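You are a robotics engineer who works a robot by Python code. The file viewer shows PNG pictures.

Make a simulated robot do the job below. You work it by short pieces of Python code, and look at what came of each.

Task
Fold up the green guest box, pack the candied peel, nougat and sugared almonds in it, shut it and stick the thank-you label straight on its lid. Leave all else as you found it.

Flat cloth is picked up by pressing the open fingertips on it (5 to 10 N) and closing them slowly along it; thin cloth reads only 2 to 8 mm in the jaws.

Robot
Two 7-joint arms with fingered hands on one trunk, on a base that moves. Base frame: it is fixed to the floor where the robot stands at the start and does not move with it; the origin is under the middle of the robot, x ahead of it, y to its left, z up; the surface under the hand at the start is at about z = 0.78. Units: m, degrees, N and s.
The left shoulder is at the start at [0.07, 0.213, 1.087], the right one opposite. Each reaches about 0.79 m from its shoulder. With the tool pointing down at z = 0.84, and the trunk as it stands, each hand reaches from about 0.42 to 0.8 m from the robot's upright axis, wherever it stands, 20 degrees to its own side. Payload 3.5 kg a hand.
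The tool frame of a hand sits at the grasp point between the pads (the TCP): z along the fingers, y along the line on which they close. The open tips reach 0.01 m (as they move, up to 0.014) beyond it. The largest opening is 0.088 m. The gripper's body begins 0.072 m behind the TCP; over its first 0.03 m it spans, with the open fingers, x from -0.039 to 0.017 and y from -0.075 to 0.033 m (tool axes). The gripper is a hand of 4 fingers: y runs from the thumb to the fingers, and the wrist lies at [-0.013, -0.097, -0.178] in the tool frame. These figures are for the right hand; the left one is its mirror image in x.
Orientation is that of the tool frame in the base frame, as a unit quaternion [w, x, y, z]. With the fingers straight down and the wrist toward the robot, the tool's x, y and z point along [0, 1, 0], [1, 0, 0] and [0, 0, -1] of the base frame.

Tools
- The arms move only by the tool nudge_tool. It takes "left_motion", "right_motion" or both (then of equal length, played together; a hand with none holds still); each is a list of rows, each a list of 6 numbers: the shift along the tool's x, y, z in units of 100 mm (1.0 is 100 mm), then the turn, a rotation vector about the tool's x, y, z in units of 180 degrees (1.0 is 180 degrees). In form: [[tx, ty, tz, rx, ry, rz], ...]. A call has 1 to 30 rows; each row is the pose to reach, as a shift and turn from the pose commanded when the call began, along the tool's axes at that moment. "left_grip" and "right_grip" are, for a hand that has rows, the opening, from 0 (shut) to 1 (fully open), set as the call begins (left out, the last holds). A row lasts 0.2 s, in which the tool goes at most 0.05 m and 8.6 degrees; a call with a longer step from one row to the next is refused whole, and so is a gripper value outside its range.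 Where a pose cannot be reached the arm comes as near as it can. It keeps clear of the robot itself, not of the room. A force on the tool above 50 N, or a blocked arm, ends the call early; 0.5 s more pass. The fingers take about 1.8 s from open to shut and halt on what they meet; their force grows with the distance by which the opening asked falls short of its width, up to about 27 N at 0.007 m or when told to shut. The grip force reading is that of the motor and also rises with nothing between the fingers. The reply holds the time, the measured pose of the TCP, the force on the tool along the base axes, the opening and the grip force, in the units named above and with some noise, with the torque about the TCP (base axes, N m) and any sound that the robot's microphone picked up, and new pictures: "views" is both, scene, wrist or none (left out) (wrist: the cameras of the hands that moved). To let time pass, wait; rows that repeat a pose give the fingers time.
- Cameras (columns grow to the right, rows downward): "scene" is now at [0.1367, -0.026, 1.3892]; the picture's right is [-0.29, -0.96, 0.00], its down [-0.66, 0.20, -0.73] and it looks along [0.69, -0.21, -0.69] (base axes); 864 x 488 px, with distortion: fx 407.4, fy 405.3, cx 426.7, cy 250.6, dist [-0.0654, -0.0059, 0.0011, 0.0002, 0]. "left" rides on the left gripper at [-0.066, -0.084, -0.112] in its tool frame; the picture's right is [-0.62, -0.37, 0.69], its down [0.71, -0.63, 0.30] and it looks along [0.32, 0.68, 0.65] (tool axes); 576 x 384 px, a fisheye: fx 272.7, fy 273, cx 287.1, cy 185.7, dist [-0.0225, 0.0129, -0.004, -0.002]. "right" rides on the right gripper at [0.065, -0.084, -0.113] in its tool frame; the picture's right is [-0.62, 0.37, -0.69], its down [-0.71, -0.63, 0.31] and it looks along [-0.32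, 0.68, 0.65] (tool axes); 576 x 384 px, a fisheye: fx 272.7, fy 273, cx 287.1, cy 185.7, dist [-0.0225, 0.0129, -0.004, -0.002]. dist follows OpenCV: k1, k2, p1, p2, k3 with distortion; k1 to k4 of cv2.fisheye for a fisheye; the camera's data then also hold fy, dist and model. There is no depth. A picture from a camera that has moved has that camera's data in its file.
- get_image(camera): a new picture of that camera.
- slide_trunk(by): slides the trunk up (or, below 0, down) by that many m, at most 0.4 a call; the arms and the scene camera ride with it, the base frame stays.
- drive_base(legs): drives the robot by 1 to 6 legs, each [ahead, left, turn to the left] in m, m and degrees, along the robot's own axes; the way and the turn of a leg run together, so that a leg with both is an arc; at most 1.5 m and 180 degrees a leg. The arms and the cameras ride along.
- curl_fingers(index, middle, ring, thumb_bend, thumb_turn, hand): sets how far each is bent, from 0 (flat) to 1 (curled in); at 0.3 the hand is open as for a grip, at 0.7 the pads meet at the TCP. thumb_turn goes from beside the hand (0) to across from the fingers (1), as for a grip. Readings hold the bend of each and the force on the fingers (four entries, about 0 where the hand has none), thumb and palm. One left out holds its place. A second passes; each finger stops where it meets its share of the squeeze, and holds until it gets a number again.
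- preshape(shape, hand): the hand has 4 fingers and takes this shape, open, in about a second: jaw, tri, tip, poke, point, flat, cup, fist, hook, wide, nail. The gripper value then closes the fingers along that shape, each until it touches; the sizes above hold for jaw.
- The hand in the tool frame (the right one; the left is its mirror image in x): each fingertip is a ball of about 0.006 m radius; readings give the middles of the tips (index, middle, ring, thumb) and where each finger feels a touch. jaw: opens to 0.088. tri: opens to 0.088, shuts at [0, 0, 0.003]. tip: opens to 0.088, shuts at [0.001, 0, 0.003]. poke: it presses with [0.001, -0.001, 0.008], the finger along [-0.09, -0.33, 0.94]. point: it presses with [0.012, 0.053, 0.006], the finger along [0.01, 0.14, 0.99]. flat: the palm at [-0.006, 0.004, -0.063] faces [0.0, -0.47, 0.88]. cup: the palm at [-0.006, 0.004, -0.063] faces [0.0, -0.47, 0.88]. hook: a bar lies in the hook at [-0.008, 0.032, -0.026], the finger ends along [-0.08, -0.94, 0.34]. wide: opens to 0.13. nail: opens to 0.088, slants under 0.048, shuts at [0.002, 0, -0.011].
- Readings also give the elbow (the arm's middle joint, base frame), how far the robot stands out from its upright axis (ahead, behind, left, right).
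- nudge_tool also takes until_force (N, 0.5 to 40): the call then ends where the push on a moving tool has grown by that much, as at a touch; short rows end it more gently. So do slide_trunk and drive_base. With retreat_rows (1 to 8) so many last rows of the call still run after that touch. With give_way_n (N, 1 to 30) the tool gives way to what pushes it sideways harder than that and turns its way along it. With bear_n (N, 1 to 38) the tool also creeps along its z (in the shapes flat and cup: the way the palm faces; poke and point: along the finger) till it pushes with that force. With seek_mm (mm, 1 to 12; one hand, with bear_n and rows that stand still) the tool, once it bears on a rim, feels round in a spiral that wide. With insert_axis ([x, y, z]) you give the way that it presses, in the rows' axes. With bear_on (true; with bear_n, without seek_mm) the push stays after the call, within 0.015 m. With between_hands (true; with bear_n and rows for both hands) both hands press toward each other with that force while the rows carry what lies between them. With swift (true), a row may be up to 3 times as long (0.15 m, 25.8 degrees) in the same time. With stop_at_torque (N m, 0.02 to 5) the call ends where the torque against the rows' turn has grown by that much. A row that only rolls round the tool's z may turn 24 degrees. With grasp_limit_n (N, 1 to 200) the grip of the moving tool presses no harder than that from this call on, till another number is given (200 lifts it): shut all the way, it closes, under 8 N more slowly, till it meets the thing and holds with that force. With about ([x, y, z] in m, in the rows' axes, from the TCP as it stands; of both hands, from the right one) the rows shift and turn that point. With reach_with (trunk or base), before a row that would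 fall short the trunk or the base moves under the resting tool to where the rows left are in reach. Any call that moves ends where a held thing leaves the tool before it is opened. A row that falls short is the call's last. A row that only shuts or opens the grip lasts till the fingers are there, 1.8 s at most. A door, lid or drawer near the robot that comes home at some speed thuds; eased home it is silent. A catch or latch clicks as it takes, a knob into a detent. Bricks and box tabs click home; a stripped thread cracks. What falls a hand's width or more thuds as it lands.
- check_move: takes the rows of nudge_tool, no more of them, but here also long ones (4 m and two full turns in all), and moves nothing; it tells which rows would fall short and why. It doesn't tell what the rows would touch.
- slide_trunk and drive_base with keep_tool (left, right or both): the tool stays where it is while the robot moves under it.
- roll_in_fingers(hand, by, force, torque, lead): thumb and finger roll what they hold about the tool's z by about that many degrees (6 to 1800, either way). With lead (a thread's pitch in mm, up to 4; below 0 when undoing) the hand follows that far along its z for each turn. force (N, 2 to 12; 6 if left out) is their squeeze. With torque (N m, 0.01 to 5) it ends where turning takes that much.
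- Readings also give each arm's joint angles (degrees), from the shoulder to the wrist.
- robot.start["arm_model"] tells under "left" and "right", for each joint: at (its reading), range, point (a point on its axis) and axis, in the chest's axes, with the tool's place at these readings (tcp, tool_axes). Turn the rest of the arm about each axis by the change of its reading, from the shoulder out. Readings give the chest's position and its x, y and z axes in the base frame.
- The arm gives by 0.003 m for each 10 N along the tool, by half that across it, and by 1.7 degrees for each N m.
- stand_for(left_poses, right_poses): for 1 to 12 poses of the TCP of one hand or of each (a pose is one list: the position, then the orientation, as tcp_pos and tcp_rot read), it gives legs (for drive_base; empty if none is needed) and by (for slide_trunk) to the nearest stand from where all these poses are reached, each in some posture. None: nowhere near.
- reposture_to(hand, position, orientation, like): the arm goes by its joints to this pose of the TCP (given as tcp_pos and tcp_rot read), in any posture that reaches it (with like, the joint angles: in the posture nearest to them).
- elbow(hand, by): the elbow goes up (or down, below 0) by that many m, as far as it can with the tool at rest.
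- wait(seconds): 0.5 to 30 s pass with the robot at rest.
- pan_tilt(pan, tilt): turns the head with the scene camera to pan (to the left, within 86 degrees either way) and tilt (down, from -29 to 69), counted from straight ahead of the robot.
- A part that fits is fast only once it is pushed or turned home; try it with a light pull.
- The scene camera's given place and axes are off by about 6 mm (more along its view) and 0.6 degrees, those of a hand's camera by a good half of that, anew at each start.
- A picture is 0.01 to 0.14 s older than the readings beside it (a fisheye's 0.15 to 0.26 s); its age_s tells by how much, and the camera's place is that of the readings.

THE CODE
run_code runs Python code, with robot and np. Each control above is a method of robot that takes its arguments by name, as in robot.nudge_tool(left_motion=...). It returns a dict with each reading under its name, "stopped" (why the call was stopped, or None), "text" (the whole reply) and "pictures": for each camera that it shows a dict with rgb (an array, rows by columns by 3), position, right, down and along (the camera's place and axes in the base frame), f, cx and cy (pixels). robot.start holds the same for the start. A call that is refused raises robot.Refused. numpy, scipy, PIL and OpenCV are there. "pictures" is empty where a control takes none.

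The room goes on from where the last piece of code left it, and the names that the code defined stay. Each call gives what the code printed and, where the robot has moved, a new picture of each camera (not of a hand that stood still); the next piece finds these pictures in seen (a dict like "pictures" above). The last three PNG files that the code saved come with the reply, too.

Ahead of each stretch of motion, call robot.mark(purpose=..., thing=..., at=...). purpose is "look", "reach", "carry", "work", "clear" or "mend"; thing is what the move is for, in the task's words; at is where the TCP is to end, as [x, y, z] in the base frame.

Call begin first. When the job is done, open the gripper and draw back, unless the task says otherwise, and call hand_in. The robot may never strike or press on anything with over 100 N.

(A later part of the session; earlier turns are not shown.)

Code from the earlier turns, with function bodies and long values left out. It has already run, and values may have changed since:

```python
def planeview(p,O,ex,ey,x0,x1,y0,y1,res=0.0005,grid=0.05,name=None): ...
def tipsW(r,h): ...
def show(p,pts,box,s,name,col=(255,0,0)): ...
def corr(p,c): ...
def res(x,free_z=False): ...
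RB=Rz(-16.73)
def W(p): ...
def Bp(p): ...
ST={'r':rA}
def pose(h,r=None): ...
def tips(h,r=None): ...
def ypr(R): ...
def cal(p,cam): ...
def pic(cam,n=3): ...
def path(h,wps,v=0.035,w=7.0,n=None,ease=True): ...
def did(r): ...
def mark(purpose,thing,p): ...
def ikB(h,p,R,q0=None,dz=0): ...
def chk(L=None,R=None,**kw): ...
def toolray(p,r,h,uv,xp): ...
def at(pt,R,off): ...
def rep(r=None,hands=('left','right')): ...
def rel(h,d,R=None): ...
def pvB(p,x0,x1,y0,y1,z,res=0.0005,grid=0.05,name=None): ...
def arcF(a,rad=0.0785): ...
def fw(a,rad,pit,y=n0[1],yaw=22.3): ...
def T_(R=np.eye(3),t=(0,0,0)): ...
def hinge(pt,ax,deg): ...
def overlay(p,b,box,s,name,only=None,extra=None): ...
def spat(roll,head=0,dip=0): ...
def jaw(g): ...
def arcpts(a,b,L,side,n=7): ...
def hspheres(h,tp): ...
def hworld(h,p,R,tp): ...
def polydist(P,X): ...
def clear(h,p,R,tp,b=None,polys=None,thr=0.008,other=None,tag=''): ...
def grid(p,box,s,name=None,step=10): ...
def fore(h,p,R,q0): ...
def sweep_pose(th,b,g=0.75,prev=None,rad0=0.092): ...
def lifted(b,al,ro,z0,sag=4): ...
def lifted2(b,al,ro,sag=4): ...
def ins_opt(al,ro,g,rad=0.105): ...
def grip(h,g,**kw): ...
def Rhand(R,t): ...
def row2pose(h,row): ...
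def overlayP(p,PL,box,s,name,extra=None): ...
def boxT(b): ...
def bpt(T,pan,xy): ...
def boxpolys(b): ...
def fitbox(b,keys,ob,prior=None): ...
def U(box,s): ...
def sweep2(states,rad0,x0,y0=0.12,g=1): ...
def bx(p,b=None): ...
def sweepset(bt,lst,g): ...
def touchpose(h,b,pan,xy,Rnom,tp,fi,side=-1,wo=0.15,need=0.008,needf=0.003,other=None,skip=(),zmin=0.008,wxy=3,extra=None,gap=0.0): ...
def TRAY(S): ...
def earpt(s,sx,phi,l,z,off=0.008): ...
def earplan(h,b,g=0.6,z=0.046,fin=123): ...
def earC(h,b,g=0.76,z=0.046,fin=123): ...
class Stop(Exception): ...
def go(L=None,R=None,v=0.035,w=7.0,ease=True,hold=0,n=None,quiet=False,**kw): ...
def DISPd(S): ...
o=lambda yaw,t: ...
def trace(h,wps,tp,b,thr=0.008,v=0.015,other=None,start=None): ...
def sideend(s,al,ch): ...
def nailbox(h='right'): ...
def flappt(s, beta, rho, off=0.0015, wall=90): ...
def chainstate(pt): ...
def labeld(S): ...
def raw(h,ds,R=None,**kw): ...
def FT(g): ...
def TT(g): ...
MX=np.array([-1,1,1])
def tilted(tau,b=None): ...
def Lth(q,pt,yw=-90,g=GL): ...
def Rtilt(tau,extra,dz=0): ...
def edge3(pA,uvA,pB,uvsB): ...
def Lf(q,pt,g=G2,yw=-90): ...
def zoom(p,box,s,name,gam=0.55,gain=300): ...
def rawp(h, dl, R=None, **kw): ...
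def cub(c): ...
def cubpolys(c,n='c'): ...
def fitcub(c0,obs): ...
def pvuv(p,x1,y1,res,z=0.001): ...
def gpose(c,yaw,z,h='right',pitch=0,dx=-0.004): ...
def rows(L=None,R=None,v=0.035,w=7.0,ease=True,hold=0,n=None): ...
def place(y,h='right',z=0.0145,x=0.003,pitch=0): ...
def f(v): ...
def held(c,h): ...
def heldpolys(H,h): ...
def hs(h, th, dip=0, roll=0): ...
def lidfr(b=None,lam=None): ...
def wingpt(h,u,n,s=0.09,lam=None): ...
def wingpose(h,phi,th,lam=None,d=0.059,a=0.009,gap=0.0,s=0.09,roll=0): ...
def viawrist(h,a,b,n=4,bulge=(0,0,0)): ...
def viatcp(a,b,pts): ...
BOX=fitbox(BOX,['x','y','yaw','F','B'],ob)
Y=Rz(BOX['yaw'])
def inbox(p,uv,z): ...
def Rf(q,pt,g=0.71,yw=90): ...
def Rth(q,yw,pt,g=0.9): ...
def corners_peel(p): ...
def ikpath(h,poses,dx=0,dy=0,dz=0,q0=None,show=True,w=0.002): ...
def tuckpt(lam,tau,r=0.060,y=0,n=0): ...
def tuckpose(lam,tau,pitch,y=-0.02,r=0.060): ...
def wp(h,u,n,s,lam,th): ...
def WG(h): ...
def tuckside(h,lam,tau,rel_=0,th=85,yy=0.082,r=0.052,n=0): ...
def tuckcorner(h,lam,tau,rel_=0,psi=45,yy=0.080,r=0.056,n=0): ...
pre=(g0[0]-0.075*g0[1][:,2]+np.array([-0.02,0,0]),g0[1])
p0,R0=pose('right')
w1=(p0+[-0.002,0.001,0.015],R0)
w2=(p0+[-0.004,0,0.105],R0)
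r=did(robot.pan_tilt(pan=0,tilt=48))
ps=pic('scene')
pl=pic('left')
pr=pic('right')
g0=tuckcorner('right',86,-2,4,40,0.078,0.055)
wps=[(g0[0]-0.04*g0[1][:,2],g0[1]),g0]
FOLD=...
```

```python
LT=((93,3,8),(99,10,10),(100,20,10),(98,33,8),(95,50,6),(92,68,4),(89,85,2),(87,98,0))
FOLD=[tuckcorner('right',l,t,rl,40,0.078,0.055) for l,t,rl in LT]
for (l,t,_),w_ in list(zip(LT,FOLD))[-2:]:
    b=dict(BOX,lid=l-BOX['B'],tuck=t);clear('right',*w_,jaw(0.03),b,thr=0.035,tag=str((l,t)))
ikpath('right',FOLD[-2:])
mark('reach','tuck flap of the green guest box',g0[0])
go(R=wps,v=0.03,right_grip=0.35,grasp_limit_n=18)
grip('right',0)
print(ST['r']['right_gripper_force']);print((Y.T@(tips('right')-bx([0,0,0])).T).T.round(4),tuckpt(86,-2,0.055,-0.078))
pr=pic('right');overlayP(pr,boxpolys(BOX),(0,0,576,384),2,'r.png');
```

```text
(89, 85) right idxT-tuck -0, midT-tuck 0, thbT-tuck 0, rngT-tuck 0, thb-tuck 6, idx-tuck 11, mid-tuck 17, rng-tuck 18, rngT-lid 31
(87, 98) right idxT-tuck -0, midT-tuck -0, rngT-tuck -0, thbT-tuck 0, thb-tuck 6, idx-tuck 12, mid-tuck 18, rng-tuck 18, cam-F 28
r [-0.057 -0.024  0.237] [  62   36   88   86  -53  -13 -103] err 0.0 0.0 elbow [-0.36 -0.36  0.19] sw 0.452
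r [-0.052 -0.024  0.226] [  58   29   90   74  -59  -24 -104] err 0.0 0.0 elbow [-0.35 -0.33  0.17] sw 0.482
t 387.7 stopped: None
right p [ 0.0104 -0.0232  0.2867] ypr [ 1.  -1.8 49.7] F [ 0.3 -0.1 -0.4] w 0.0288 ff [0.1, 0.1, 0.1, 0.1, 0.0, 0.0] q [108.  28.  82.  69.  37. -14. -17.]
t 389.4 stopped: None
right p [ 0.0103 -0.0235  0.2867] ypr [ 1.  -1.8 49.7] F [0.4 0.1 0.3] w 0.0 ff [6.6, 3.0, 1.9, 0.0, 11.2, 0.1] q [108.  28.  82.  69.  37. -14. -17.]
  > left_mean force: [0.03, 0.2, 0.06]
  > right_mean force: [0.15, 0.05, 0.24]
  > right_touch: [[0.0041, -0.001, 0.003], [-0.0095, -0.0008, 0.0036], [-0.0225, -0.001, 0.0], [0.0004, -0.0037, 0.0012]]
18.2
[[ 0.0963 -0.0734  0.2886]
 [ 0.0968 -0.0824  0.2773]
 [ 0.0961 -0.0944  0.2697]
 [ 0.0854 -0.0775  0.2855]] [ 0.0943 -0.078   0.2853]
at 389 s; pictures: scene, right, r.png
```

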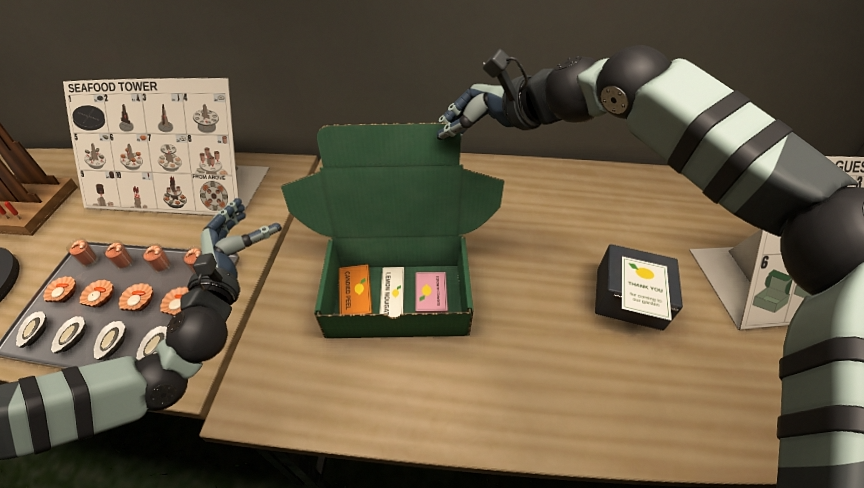

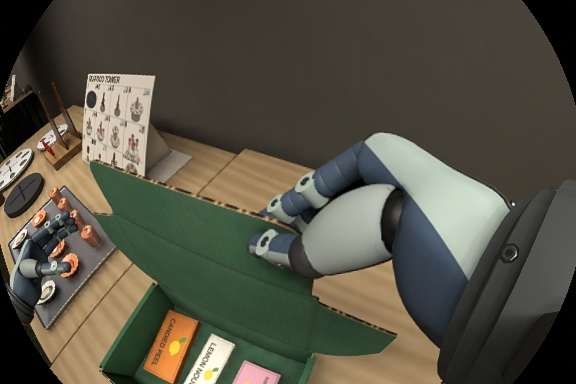

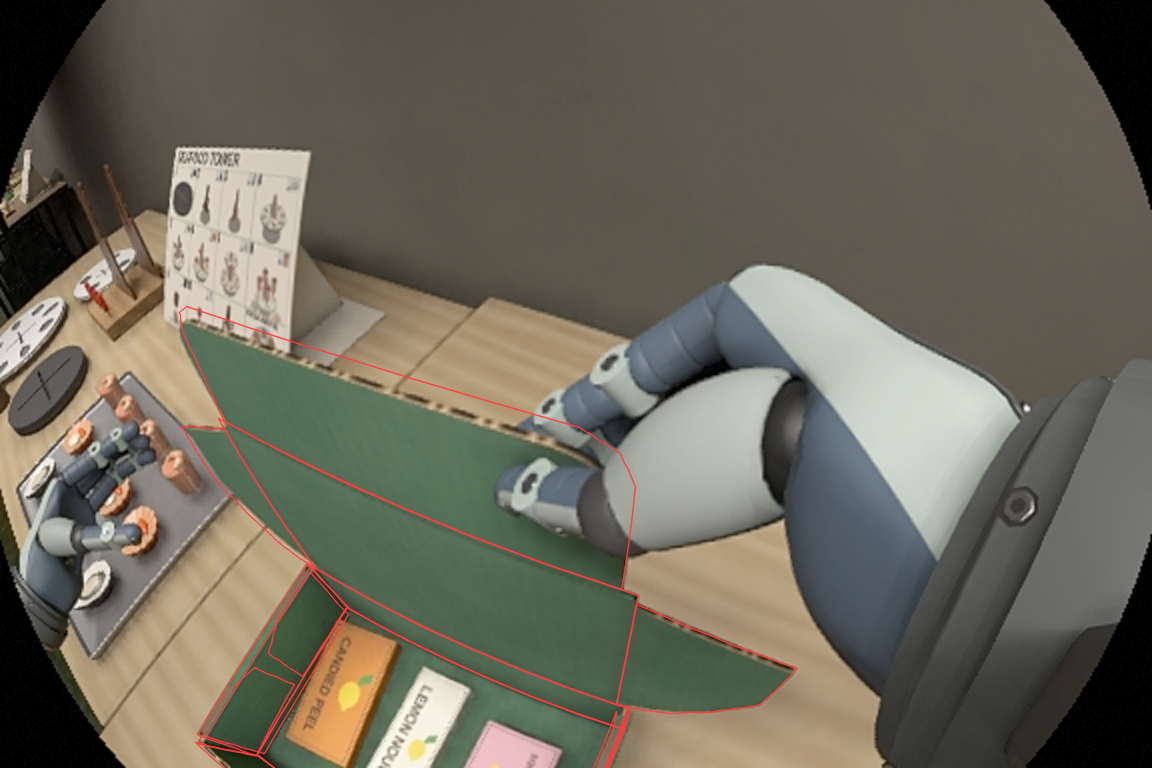

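```python
LT=((93,3,8),(99,10,10),(100,20,10),(98,33,8),(95,50,6),(92,68,4),(89,84,2),(87,96,1))
FOLD=[tuckcorner('right',l,t,rl,40,0.078,0.056,n=-0.0025) for l,t,rl in LT]
mark('work','tuck flap of the green guest box',FOLD[-1][0])
go(R=FOLD[:5],v=0.010,w=6,right_grip=0,grasp_limit_n=200)
print(ST['r']['right_ft_torque'])
b=dict(BOX,lid=95-BOX['B'],tuck=50)
ps=pic('scene');pr=pic('right')
overlayP(ps,boxpolys(b),(240,60,620,400),3,'s.png')
overlayP(pr,boxpolys(b),(0,0,576,384),2,'r.png');
```

```text
t 392.4 stopped: None
right p [-0.0671 -0.0232  0.2714] ypr [ 0.3 61.2 51.2] F [-3.3  0.2 10.2] w 0.0 ff [21.3, 6.9, 1.8, 0.0, 25.9, 0.0] q [ 84.  46.  74. 107. -38.  16. -82.]
  > right_touch: [[0.0055, 0.0024, 0.0032], [-0.0072, -0.0014, 0.0022], [-0.0217, -0.0041, -0.0015], [0.0026, -0.001, 0.0017]]
[0.03, 0.07, 0.04]
at 392 s; pictures: scene, right, s.png, r.png
```

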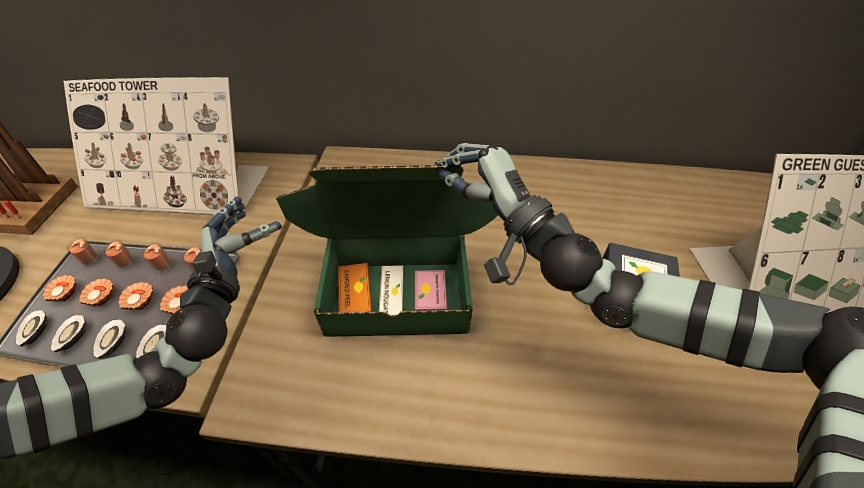

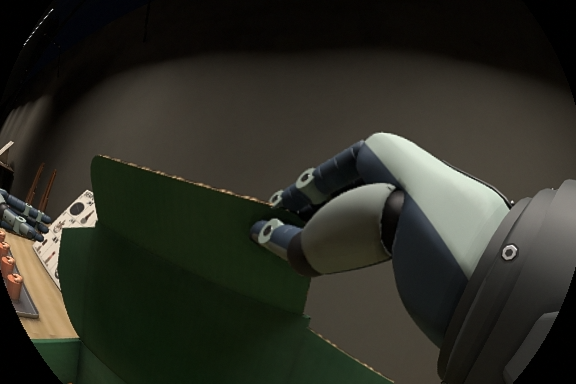

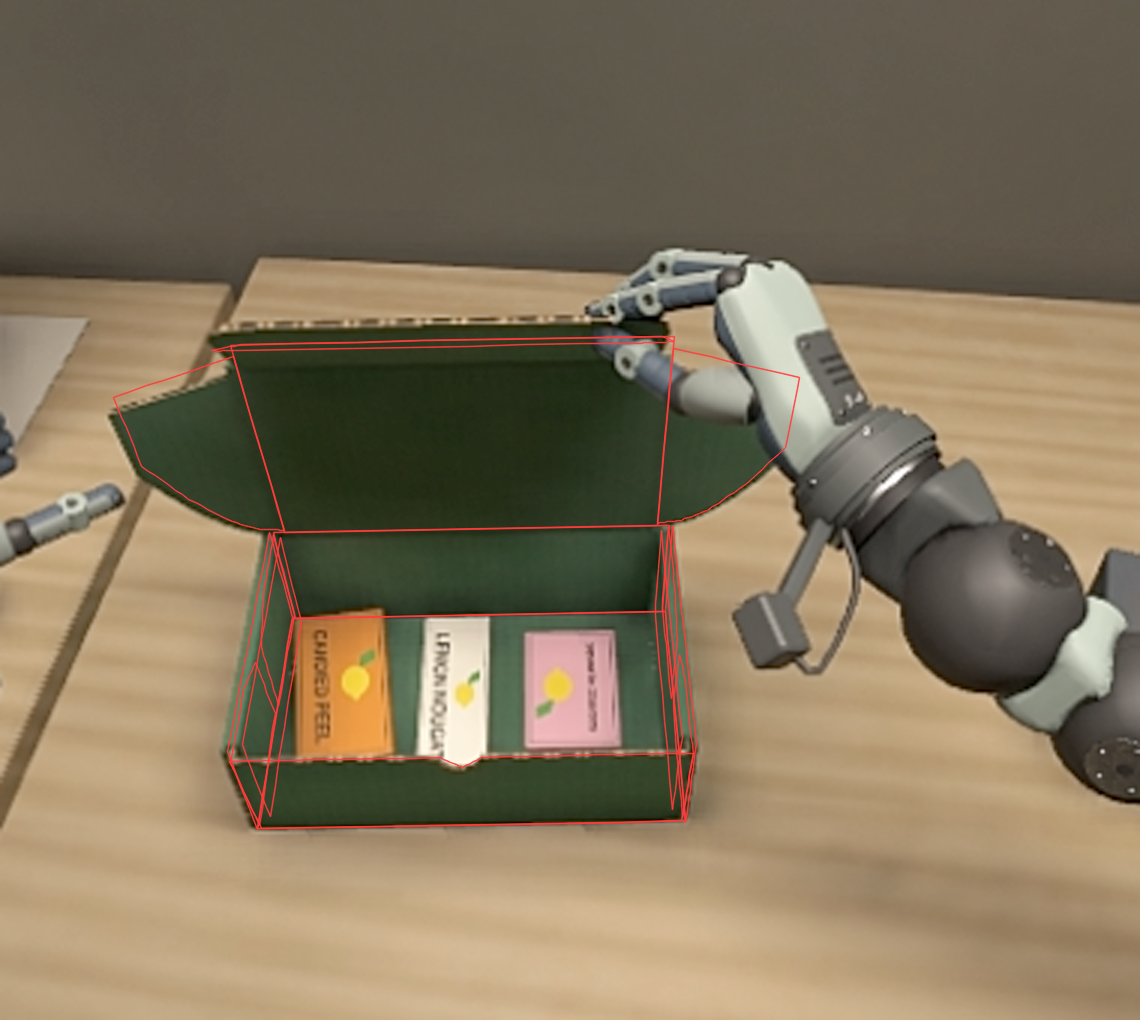

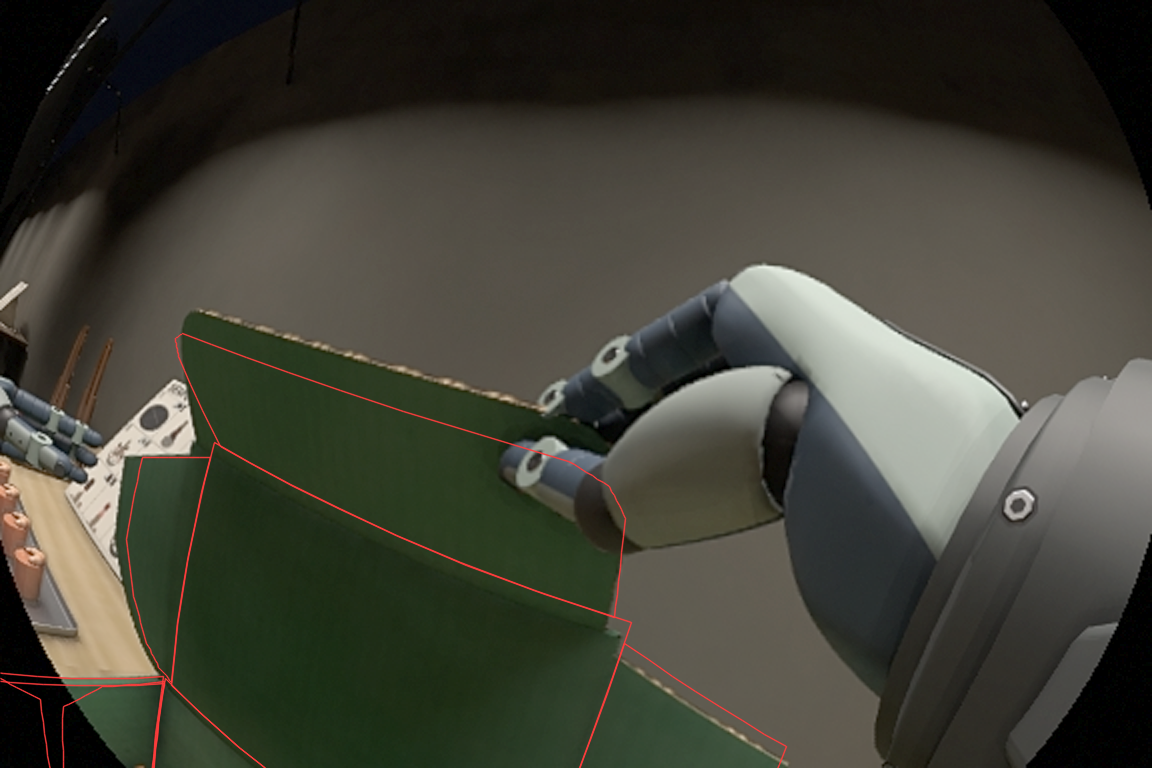

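```python
print(FOLD[4][0],ypr(FOLD[4][1]),pose('right')[0])
us=U((240,60),3);ur=U((0,0),2)
ob=[(ps,'wL',(0.274,0.179),us(110,412)),(ps,'lid',(0.306,0.111),us(225,366)),(pr,'lid',(0.306,-0.111),ur(622,636)),(pr,'wL',(0.274,0.179),ur(124,458)),(pr,'tuck',(0.373,0.1),ur(188,314)),(ps,'tuck',(0.373,0.1),us(216,331))]
b=fitbox(dict(BOX,lid=10,tuck=35),['lid','tuck'],ob)
print(ST['r']['trunk travel left (down, up)'])
```

```text
[-0.0629 -0.0239  0.2646] [ 1.0746 61.     50.    ] [-0.0671 -0.0232  0.2714]
{'lid': 11.5548, 'tuck': 26.4466} res [0.8 0.2 1.8 1.8 1.8 2.3]
[-0.659, 0.181]
at 392 s; pictures: none, as the robot has not moved
```

```python
LT2=((96,50,4),(93,66,2),(90,80,1),(88,91,1))
F2=[tuckcorner('right',l,t,rl,40,0.078,0.057,n=-0.0025) for l,t,rl in LT2]
go(R=F2,v=0.008,w=5)
b=dict(BOX,lid=88-BOX['B'],tuck=92)
ps=pic('scene');pr=pic('right');pl=pic('left')
overlayP(ps,boxpolys(b),(240,60,620,400),3,'s.png')
overlayP(pr,boxpolys(b),(0,0,576,384),2,'r.png');overlayP(pl,boxpolys(b),(0,0,576,384),2,'l.png');print(F2[-1][0])
```

```text
t 394.3 stopped: None
right p [-0.0543 -0.0234  0.2299] ypr [ 78.7  89.9 -28. ] F [-0.2  0.   5.9] w 0.0 ff [15.9, 8.6, 5.8, 0.0, 25.4, 0.0] q [ 68.  32.  74.  79. -66. -11. -98.]
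  > right_touch: [[0.0053, -0.0004, 0.0033], [-0.0067, -0.0004, 0.0036], [-0.0222, -0.0002, 0.0003], [0.0, -0.0031, 0.0022]]
[-0.0571 -0.0238  0.2344]
at 394 s; pictures: scene, right, s.png, r.png, l.png
```

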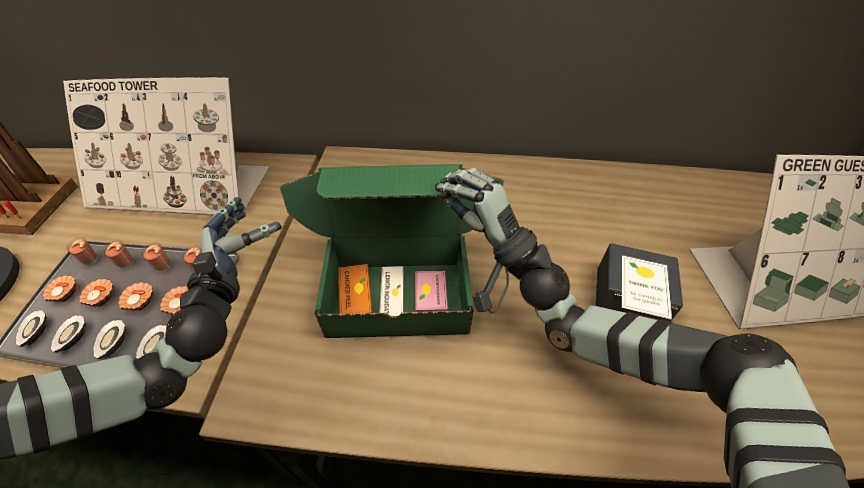

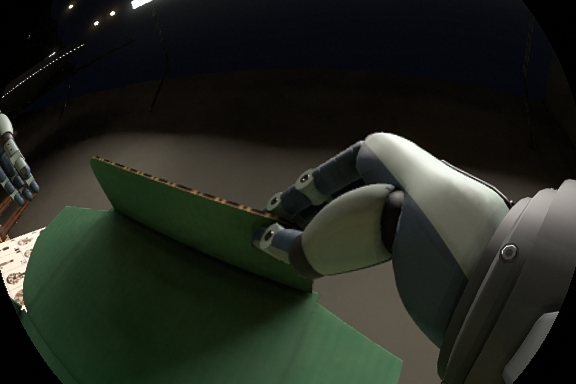

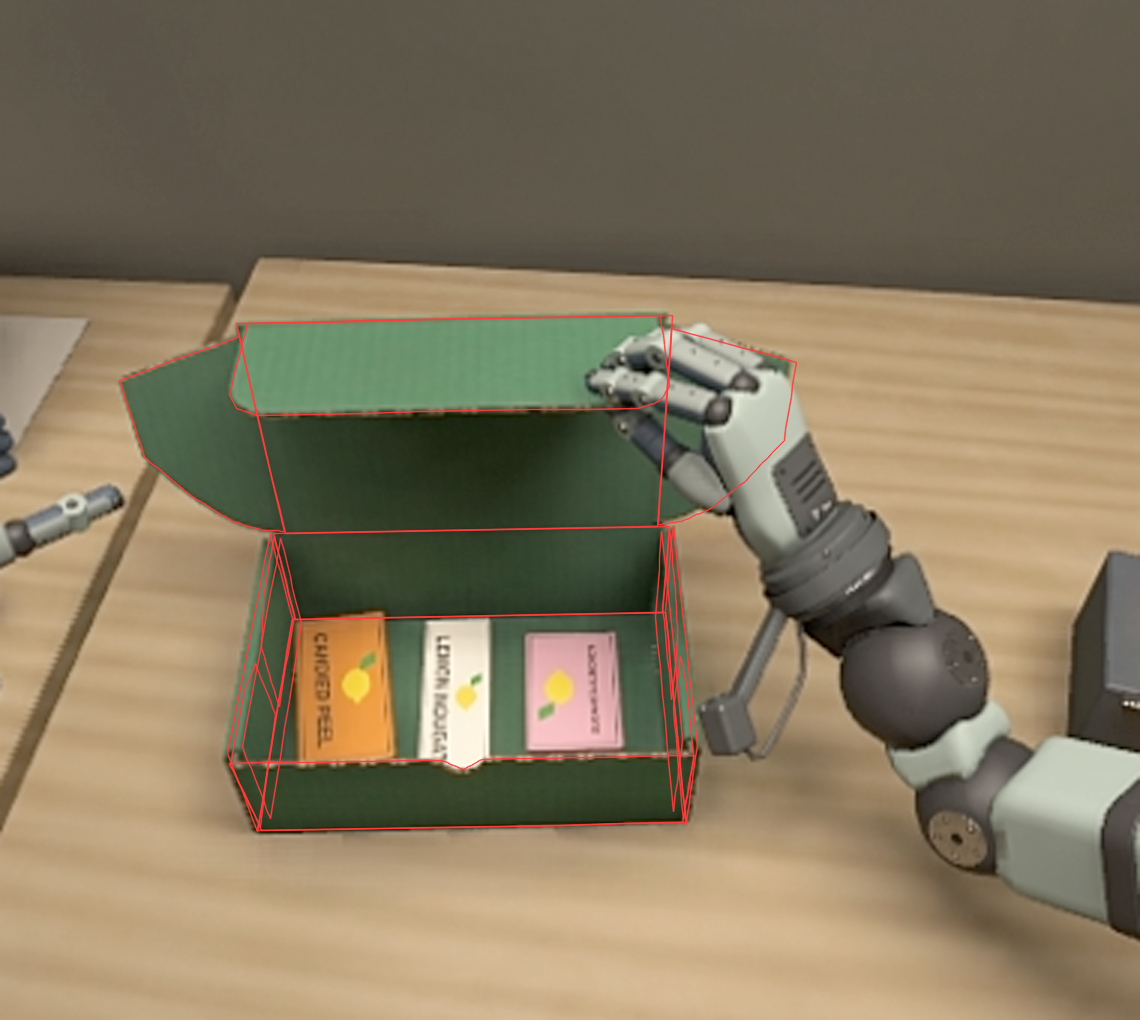

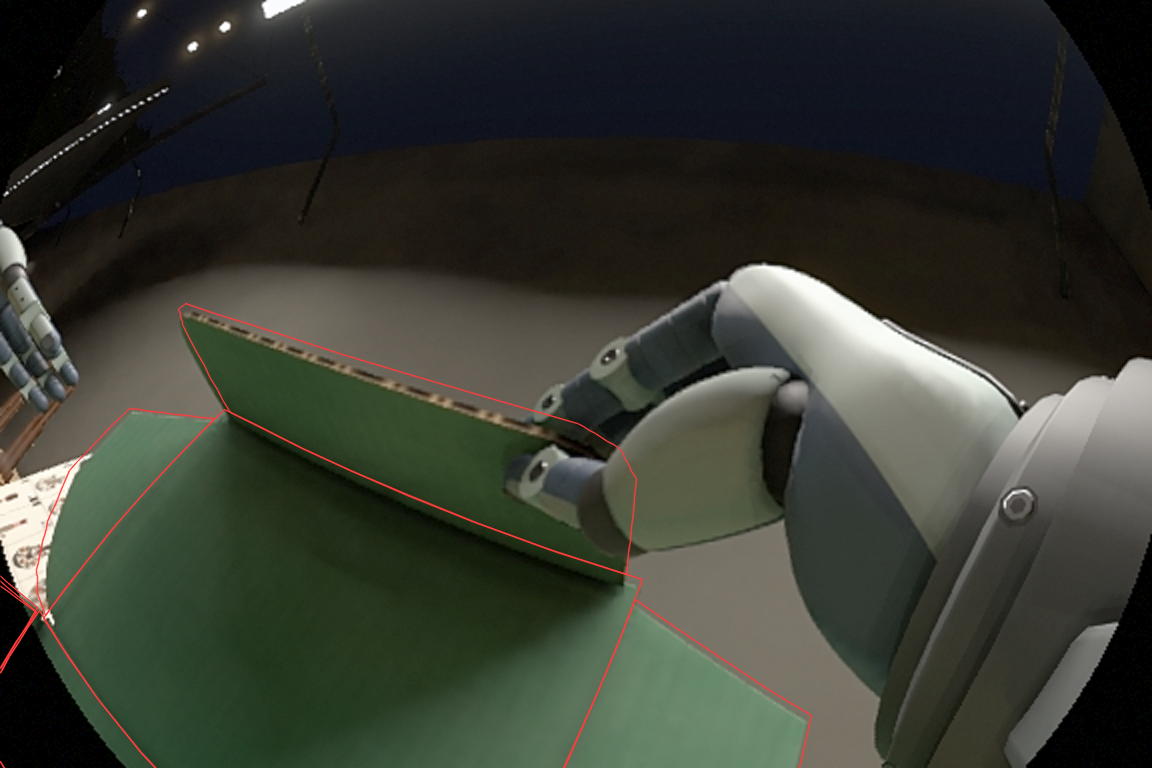

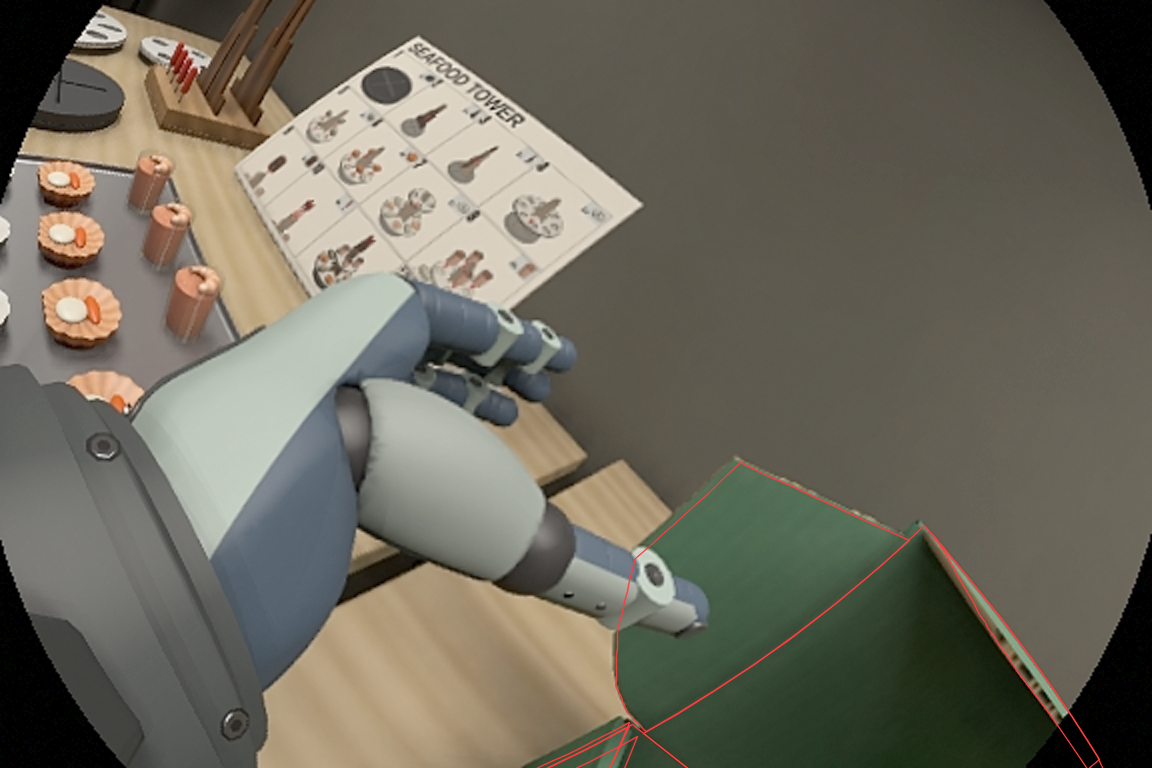

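```python
mark('clear','tuck flap of the green guest box',pose('right')[0])
r=did(robot.preshape(shape='wide',hand='right'));rep(r,['right'])
r=did(robot.preshape(shape='wide',hand='left'));rep(r,['left'])
for h in ('right','left'): print(h,r[h+'_fingertips'],r[h+'_bend'],r[h+'_shape'])
ps=pic('scene');pr=pic('right');pl=pic('left')
b=dict(BOX,lid=87-BOX['B'],tuck=65)
overlayP(ps,boxpolys(b),(200,60,620,400),3,'s.png')
overlayP(pr,boxpolys(b),(0,0,576,384),2,'r.png');overlayP(pl,boxpolys(b),(0,0,576,384),2,'l.png');
```

```text
t 395.2 stopped: None
right p [-0.0533 -0.0243  0.2269] ypr [33.8 89.4 17. ] F [-0.4 -1.  -0.3] w 0.1245 ff [0.1, 0.1, 0.0, 0.1, 0.1, 0.0] q [ 68.  32.  74.  79. -66. -11. -98.]
t 396.1 stopped: None
left p [-0.0561  0.2668  0.1795] ypr [ 55.1   0.1 -89.9] F [0.6 1.1 0.7] w 0.1285 ff [0.1, 0.0, 0.0, 0.0, 0.0, 0.1] q [ 75.  65.  68. 113. -50.  43. -27.]
right [[0.0054, 0.0697, -0.0121], [-0.0085, 0.0707, -0.0109], [-0.0227, 0.0708, -0.0136], [0.0005, -0.0709, -0.0135]] [0.13, 0.15, 0.12, 0.0, 1.0] wide
left [[-0.0054, 0.0701, -0.0115], [0.0093, 0.0692, -0.0096], [0.0221, 0.0681, -0.0116], [0.0005, -0.0705, -0.0118]] [0.13, 0.17, 0.15, 0.0, 1.0] wide
at 396 s; pictures: scene, right, left, s.png, r.png, l.png
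```

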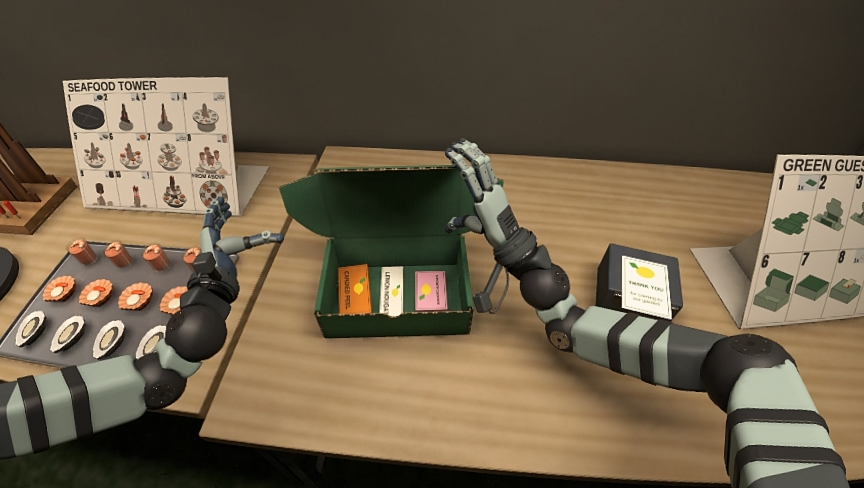

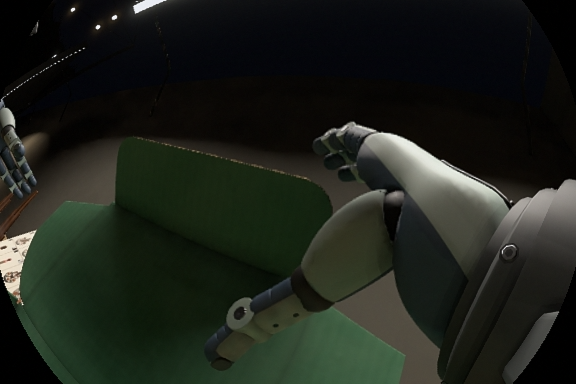

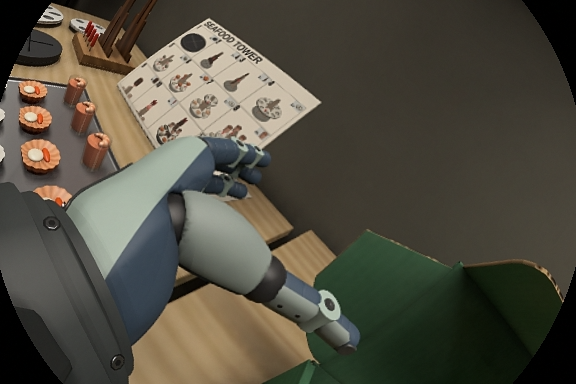

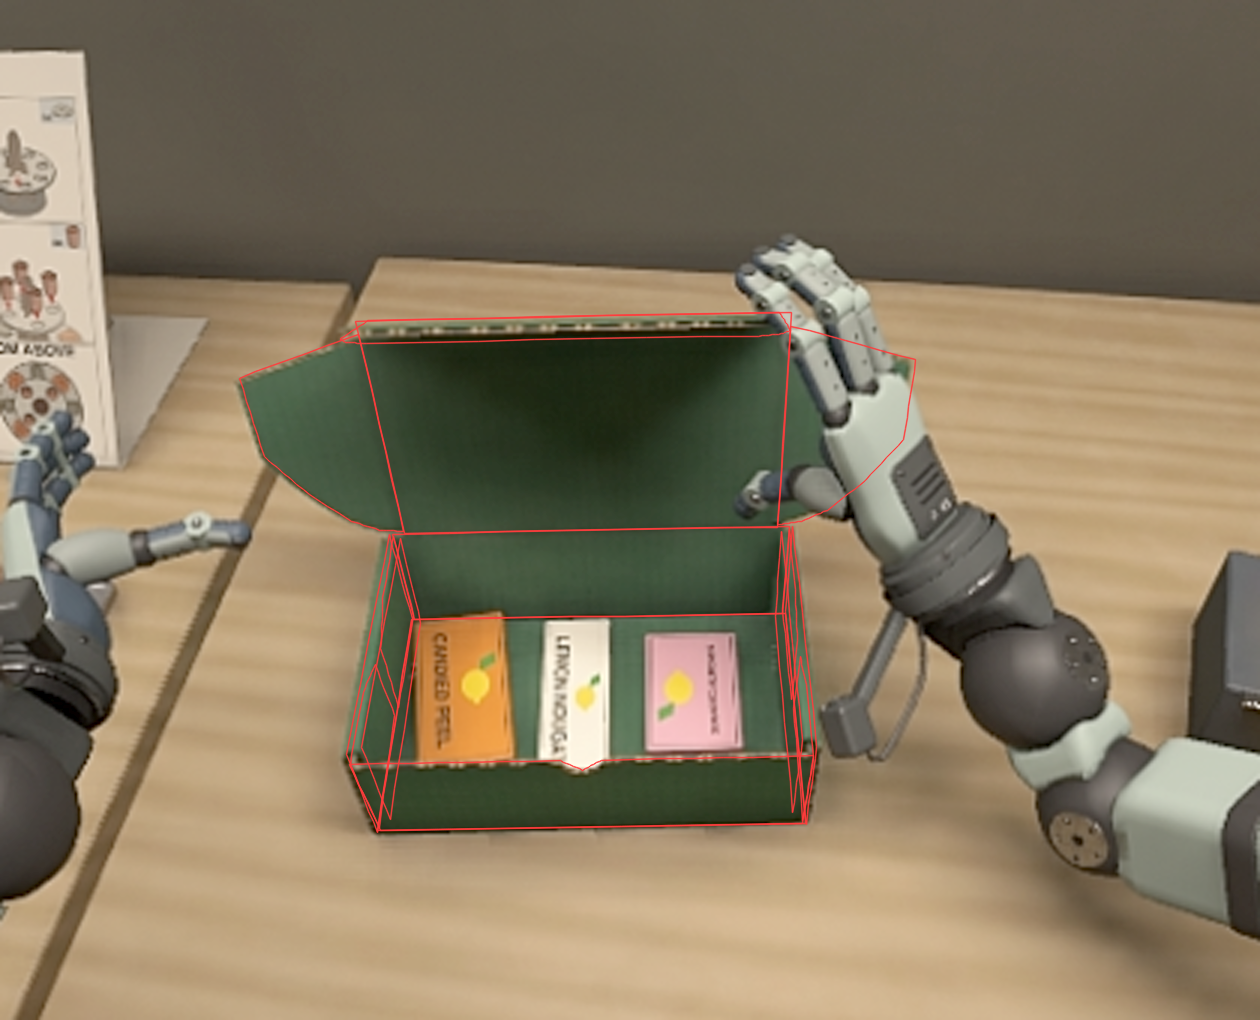

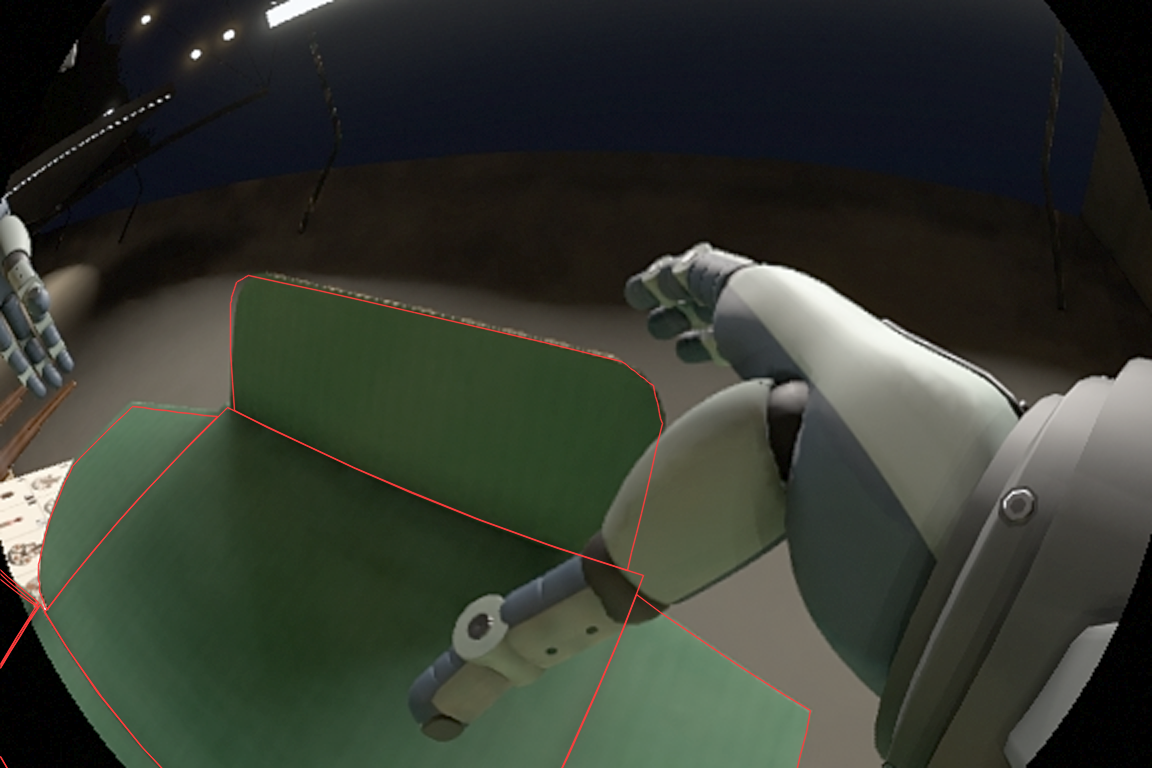

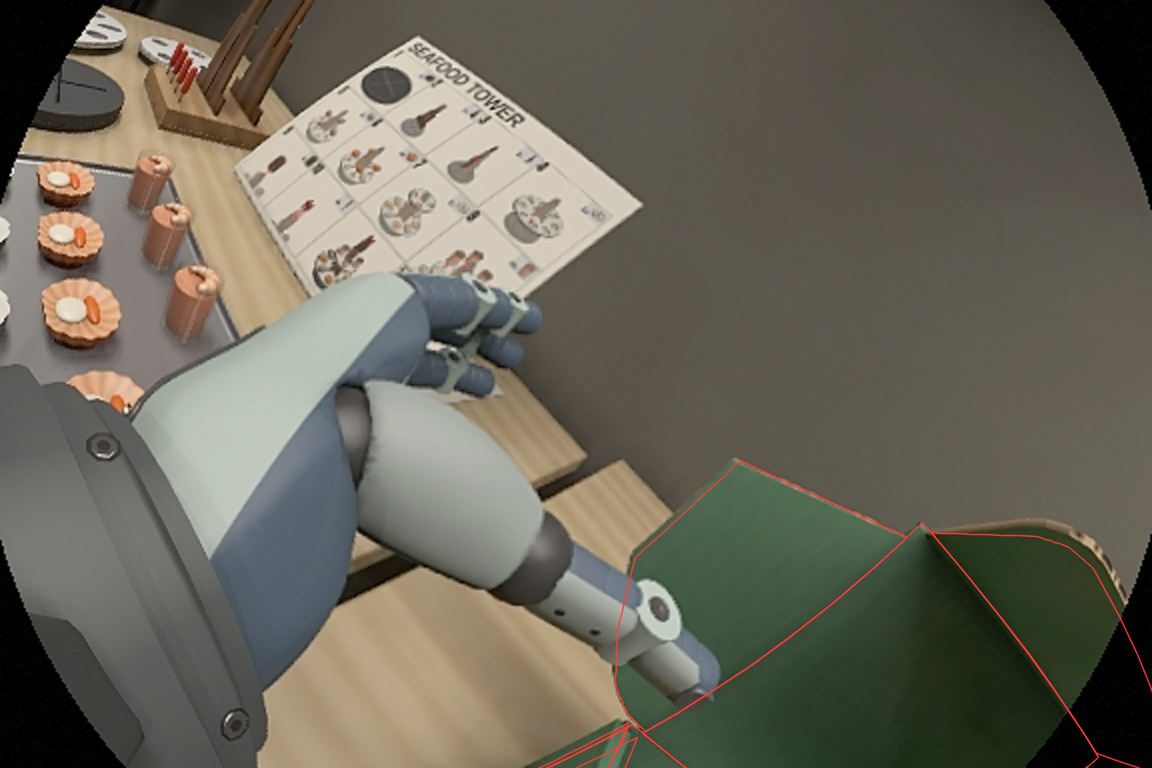

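```python
pL,RL=pose('left')
# view of the left index in its own plane (tool y,z)
def toolplane(p,h,x,y0,y1,z0,z1,res=0.0002,name=None):
    pp,RR=pose(h)
    return planeview(p,W(pp+RR[:,0]*x),RB@RR[:,2],RB@RR[:,1],z0,z1,y0,y1,res,0.01,name)
a=toolplane(pl,'left',-0.0125,0.0,0.10,-0.09,0.01,name='a.png')
a=toolplane(ps,'left',-0.0125,0.0,0.10,-0.09,0.01,name='b.png')
```

```text
at 396 s; pictures: a.png, b.png
```

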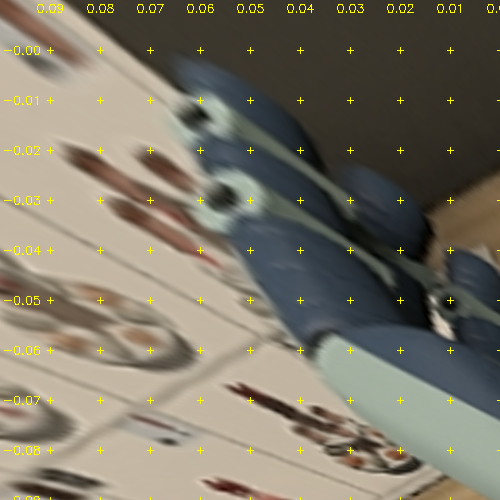

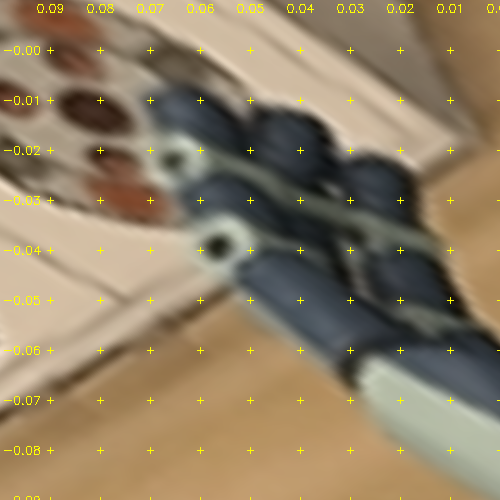

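```python
BOX['lid']=86.5-BOX['B'];BOX['tuck']=63
WIDE=np.array([[0.0054,0.070,-0.012],[-0.009,0.0705,-0.011],[-0.0227,0.0705,-0.013],[0.0005,-0.0708,-0.013]])
FC=np.array([[0.0703,-0.012,0.0063],[0.0655,-0.0235,0.0068],[0.056,-0.041,0.0078],[0.028,-0.067,0.009]])
FCs=np.concatenate([np.linspace(FC[i],FC[i+1],12) for i in range(3)])
def wing2d(phi,th,a,gap=0):
    # tip centre (u,n) such that the finger touches the wing; a = how far the tip reaches past the edge along the finger
    p=np.radians(phi);t=np.radians(th);e=np.array([np.cos(p),np.sin(p)])
    tz=np.array([-np.sin(t),-np.cos(t)]);ty=np.array([np.cos(t),-np.sin(t)])
    k=np.radians(th-25);fd=np.array([-np.sin(k),-np.cos(k)]);fn=np.array([np.cos(k),-np.sin(k)])
    off=np.outer(FCs[:,0]-FC[0,0],ty)+np.outer(FCs[:,1]-FC[0,1],tz)
    def dist(m):
        P=0.068*e+a*fd+m*fn+off;tt=np.clip(P@e,0,0.068);return (np.linalg.norm(P-np.outer(tt,e),axis=1)-FCs[:,2]-0.001).min()
    m=0.06
    while dist(m)>gap and m>-0.02: m-=0.0002
    return 0.068*e+a*fd+m*fn
WT=np.array([-0.009,0.0703,-0.012])
def wpose(h,u,n,lam,s=0.095,th=48,dip=0): return at(bx(wingpt(h,u,n,s,lam)),hs(h,th,dip),WT*(MX if h=='left' else 1))
for phi,a in ((0,.018),(5,.018),(18,.018),(32,.018),(45,.02),(58,.028),(66,.038),(80,.038),(95,.034)):
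    c=wing2d(phi,48,a);p=np.radians(phi);print(phi,a,c.round(4),'d',round(c@[np.cos(p),np.sin(p)],4))
c0=wing2d(0,48,0.018)
PRE={h:wpose(h,c0[0]+0.008,c0[1]-0.010,86.5) for h in ('left','right')}
print(PRE['right'][0],PRE['left'][0])
p0,R0=pose('right')
wr=viatcp((p0,R0),PRE['right'],[(-0.062,-0.06,0.225),(-0.055,-0.095,0.21),(-0.03,-0.10,0.193)])
trace('right',wr,WIDE,BOX,thr=0.02)
p0,R0=pose('left');wl=viatcp((p0,R0),PRE['left'],[(-0.025,0.225,0.183)])
trace('left',wl,WIDE,BOX,thr=0.02)
ikpath('right',wr);ikpath('left',wl)
```

```text
0 0.018 [ 0.0681 -0.0196] d 0.0681
5 0.018 [ 0.0679 -0.0137] d 0.0664
18 0.018 [0.0648 0.0014] d 0.0621
32 0.018 [0.0578 0.0164] d 0.0577
45 0.02 [0.0476 0.0265] d 0.0525
58 0.028 [0.0334 0.0284] d 0.0418
66 0.038 [0.0246 0.0221] d 0.0302
80 0.038 [0.0119 0.0257] d 0.0273
95 0.034 [0.0049 0.0262] d 0.0257
[-0.0133 -0.0762  0.183 ] [-0.0182  0.1862  0.183 ]
0.25 right 
0.50 right 
0.75 right 
1.00 right 
1.25 right 
1.50 right 
1.75 right 
2.00 right 
2.25 right 
2.50 right 
2.75 right 
3.00 right 
3.25 right 
3.50 right idxT-wR 18, midT-wR 20
3.75 right idxT-wR 15, idx-wR 18, midT-wR 20
4.00 right idxT-wR 13, idx-wR 14, rngT-wR 17, midT-wR 17, rng-wR 18, mid-wR 19
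0.25 left 
0.50 left 
0.75 left 
1.00 left 
1.25 left 
1.50 left 
1.75 left 
2.00 left idx-wL 15, idxT-wL 17, rng-wL 19
r [-0.062 -0.06   0.225] [ 65  38  77  91 -65   1 -88] err 0.0 0.0 elbow [-0.36 -0.37  0.2 ] sw 0.43
r [-0.055 -0.095  0.21 ] [ 62  43  81  98 -63  13 -73] err 0.0 0.0 elbow [-0.38 -0.39  0.2 ] sw 0.411
r [-0.03  -0.1    0.193] [ 61  42  86  99 -53  27 -55] err 0.0 0.0 elbow [-0.38 -0.39  0.2 ] sw 0.412
r [-0.013 -0.076  0.183] [ 60  40  94 101 -35  41 -34] err 0.0 0.0 elbow [-0.37 -0.38  0.19] sw 0.412
l [-0.025  0.225  0.183] [ 77  59  70 106 -41  39 -19] err 0.0 0.0 elbow [-0.41  0.45  0.26] sw 0.392
l [-0.018  0.186  0.183] [ 78  55  71 104 -37  36 -17] err 0.0 0.0 elbow [-0.4   0.44  0.26] sw 0.402
at 396 s; pictures: none, as the robot has not moved
```

```python
mark('reach','wings of the lid of the green guest box',PRE['right'][0])
go(L=wl,R=wr,v=0.03,w=7.5)
r=ST['r']
for h in ('right','left'): print(h,r[h+'_fingertips'],(Y.T@(tips(h)-bx([0,0,0])).T).T.round(4))
ps=pic('scene');pr=pic('right');pl=pic('left')
overlayP(ps,boxpolys(BOX),(200,100,620,400),3,'s.png')
overlayP(pr,boxpolys(BOX),(0,0,576,384),2,'r.png');overlayP(pl,boxpolys(BOX),(0,0,576,384),2,'l.png');
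```

```text
t 399.8 stopped: None
left p [-0.0177  0.1841  0.1825] ypr [ 43.3  -0.3 -90.1] F [0.7 0.5 0.2] w 0.1293 ff [0.1, 0.0, 0.1, 0.1, 0.0, 0.0] q [ 79.  55.  69. 104. -38.  36. -17.]
right p [-0.013  -0.075   0.1834] ypr [-41.1   0.1  90.4] F [ 0.6 -0.6  0. ] w 0.1298 ff [0.0, 0.0, 0.1, 0.0, 0.1, 0.0] q [ 60.  40.  93. 101. -37.  41. -35.]
right [[0.0054, 0.0697, -0.0121], [-0.0085, 0.0707, -0.0109], [-0.0227, 0.0708, -0.0136], [0.0005, -0.0709, -0.0135]] [[ 0.1131 -0.1858  0.1889]
 [ 0.1147 -0.1856  0.175 ]
 [ 0.113  -0.1876  0.1607]
 [ 0.0079 -0.0925  0.1837]]
left [[-0.0052, 0.0703, -0.012], [0.0089, 0.0708, -0.011], [0.0228, 0.0703, -0.0145], [-0.0001, -0.0718, -0.0131]] [[0.1137 0.1852 0.1873]
 [0.1147 0.1847 0.1732]
 [0.1119 0.1869 0.1593]
 [0.0076 0.0906 0.183 ]]
at 400 s; pictures: scene, right, left, s.png, r.png, l.png
```

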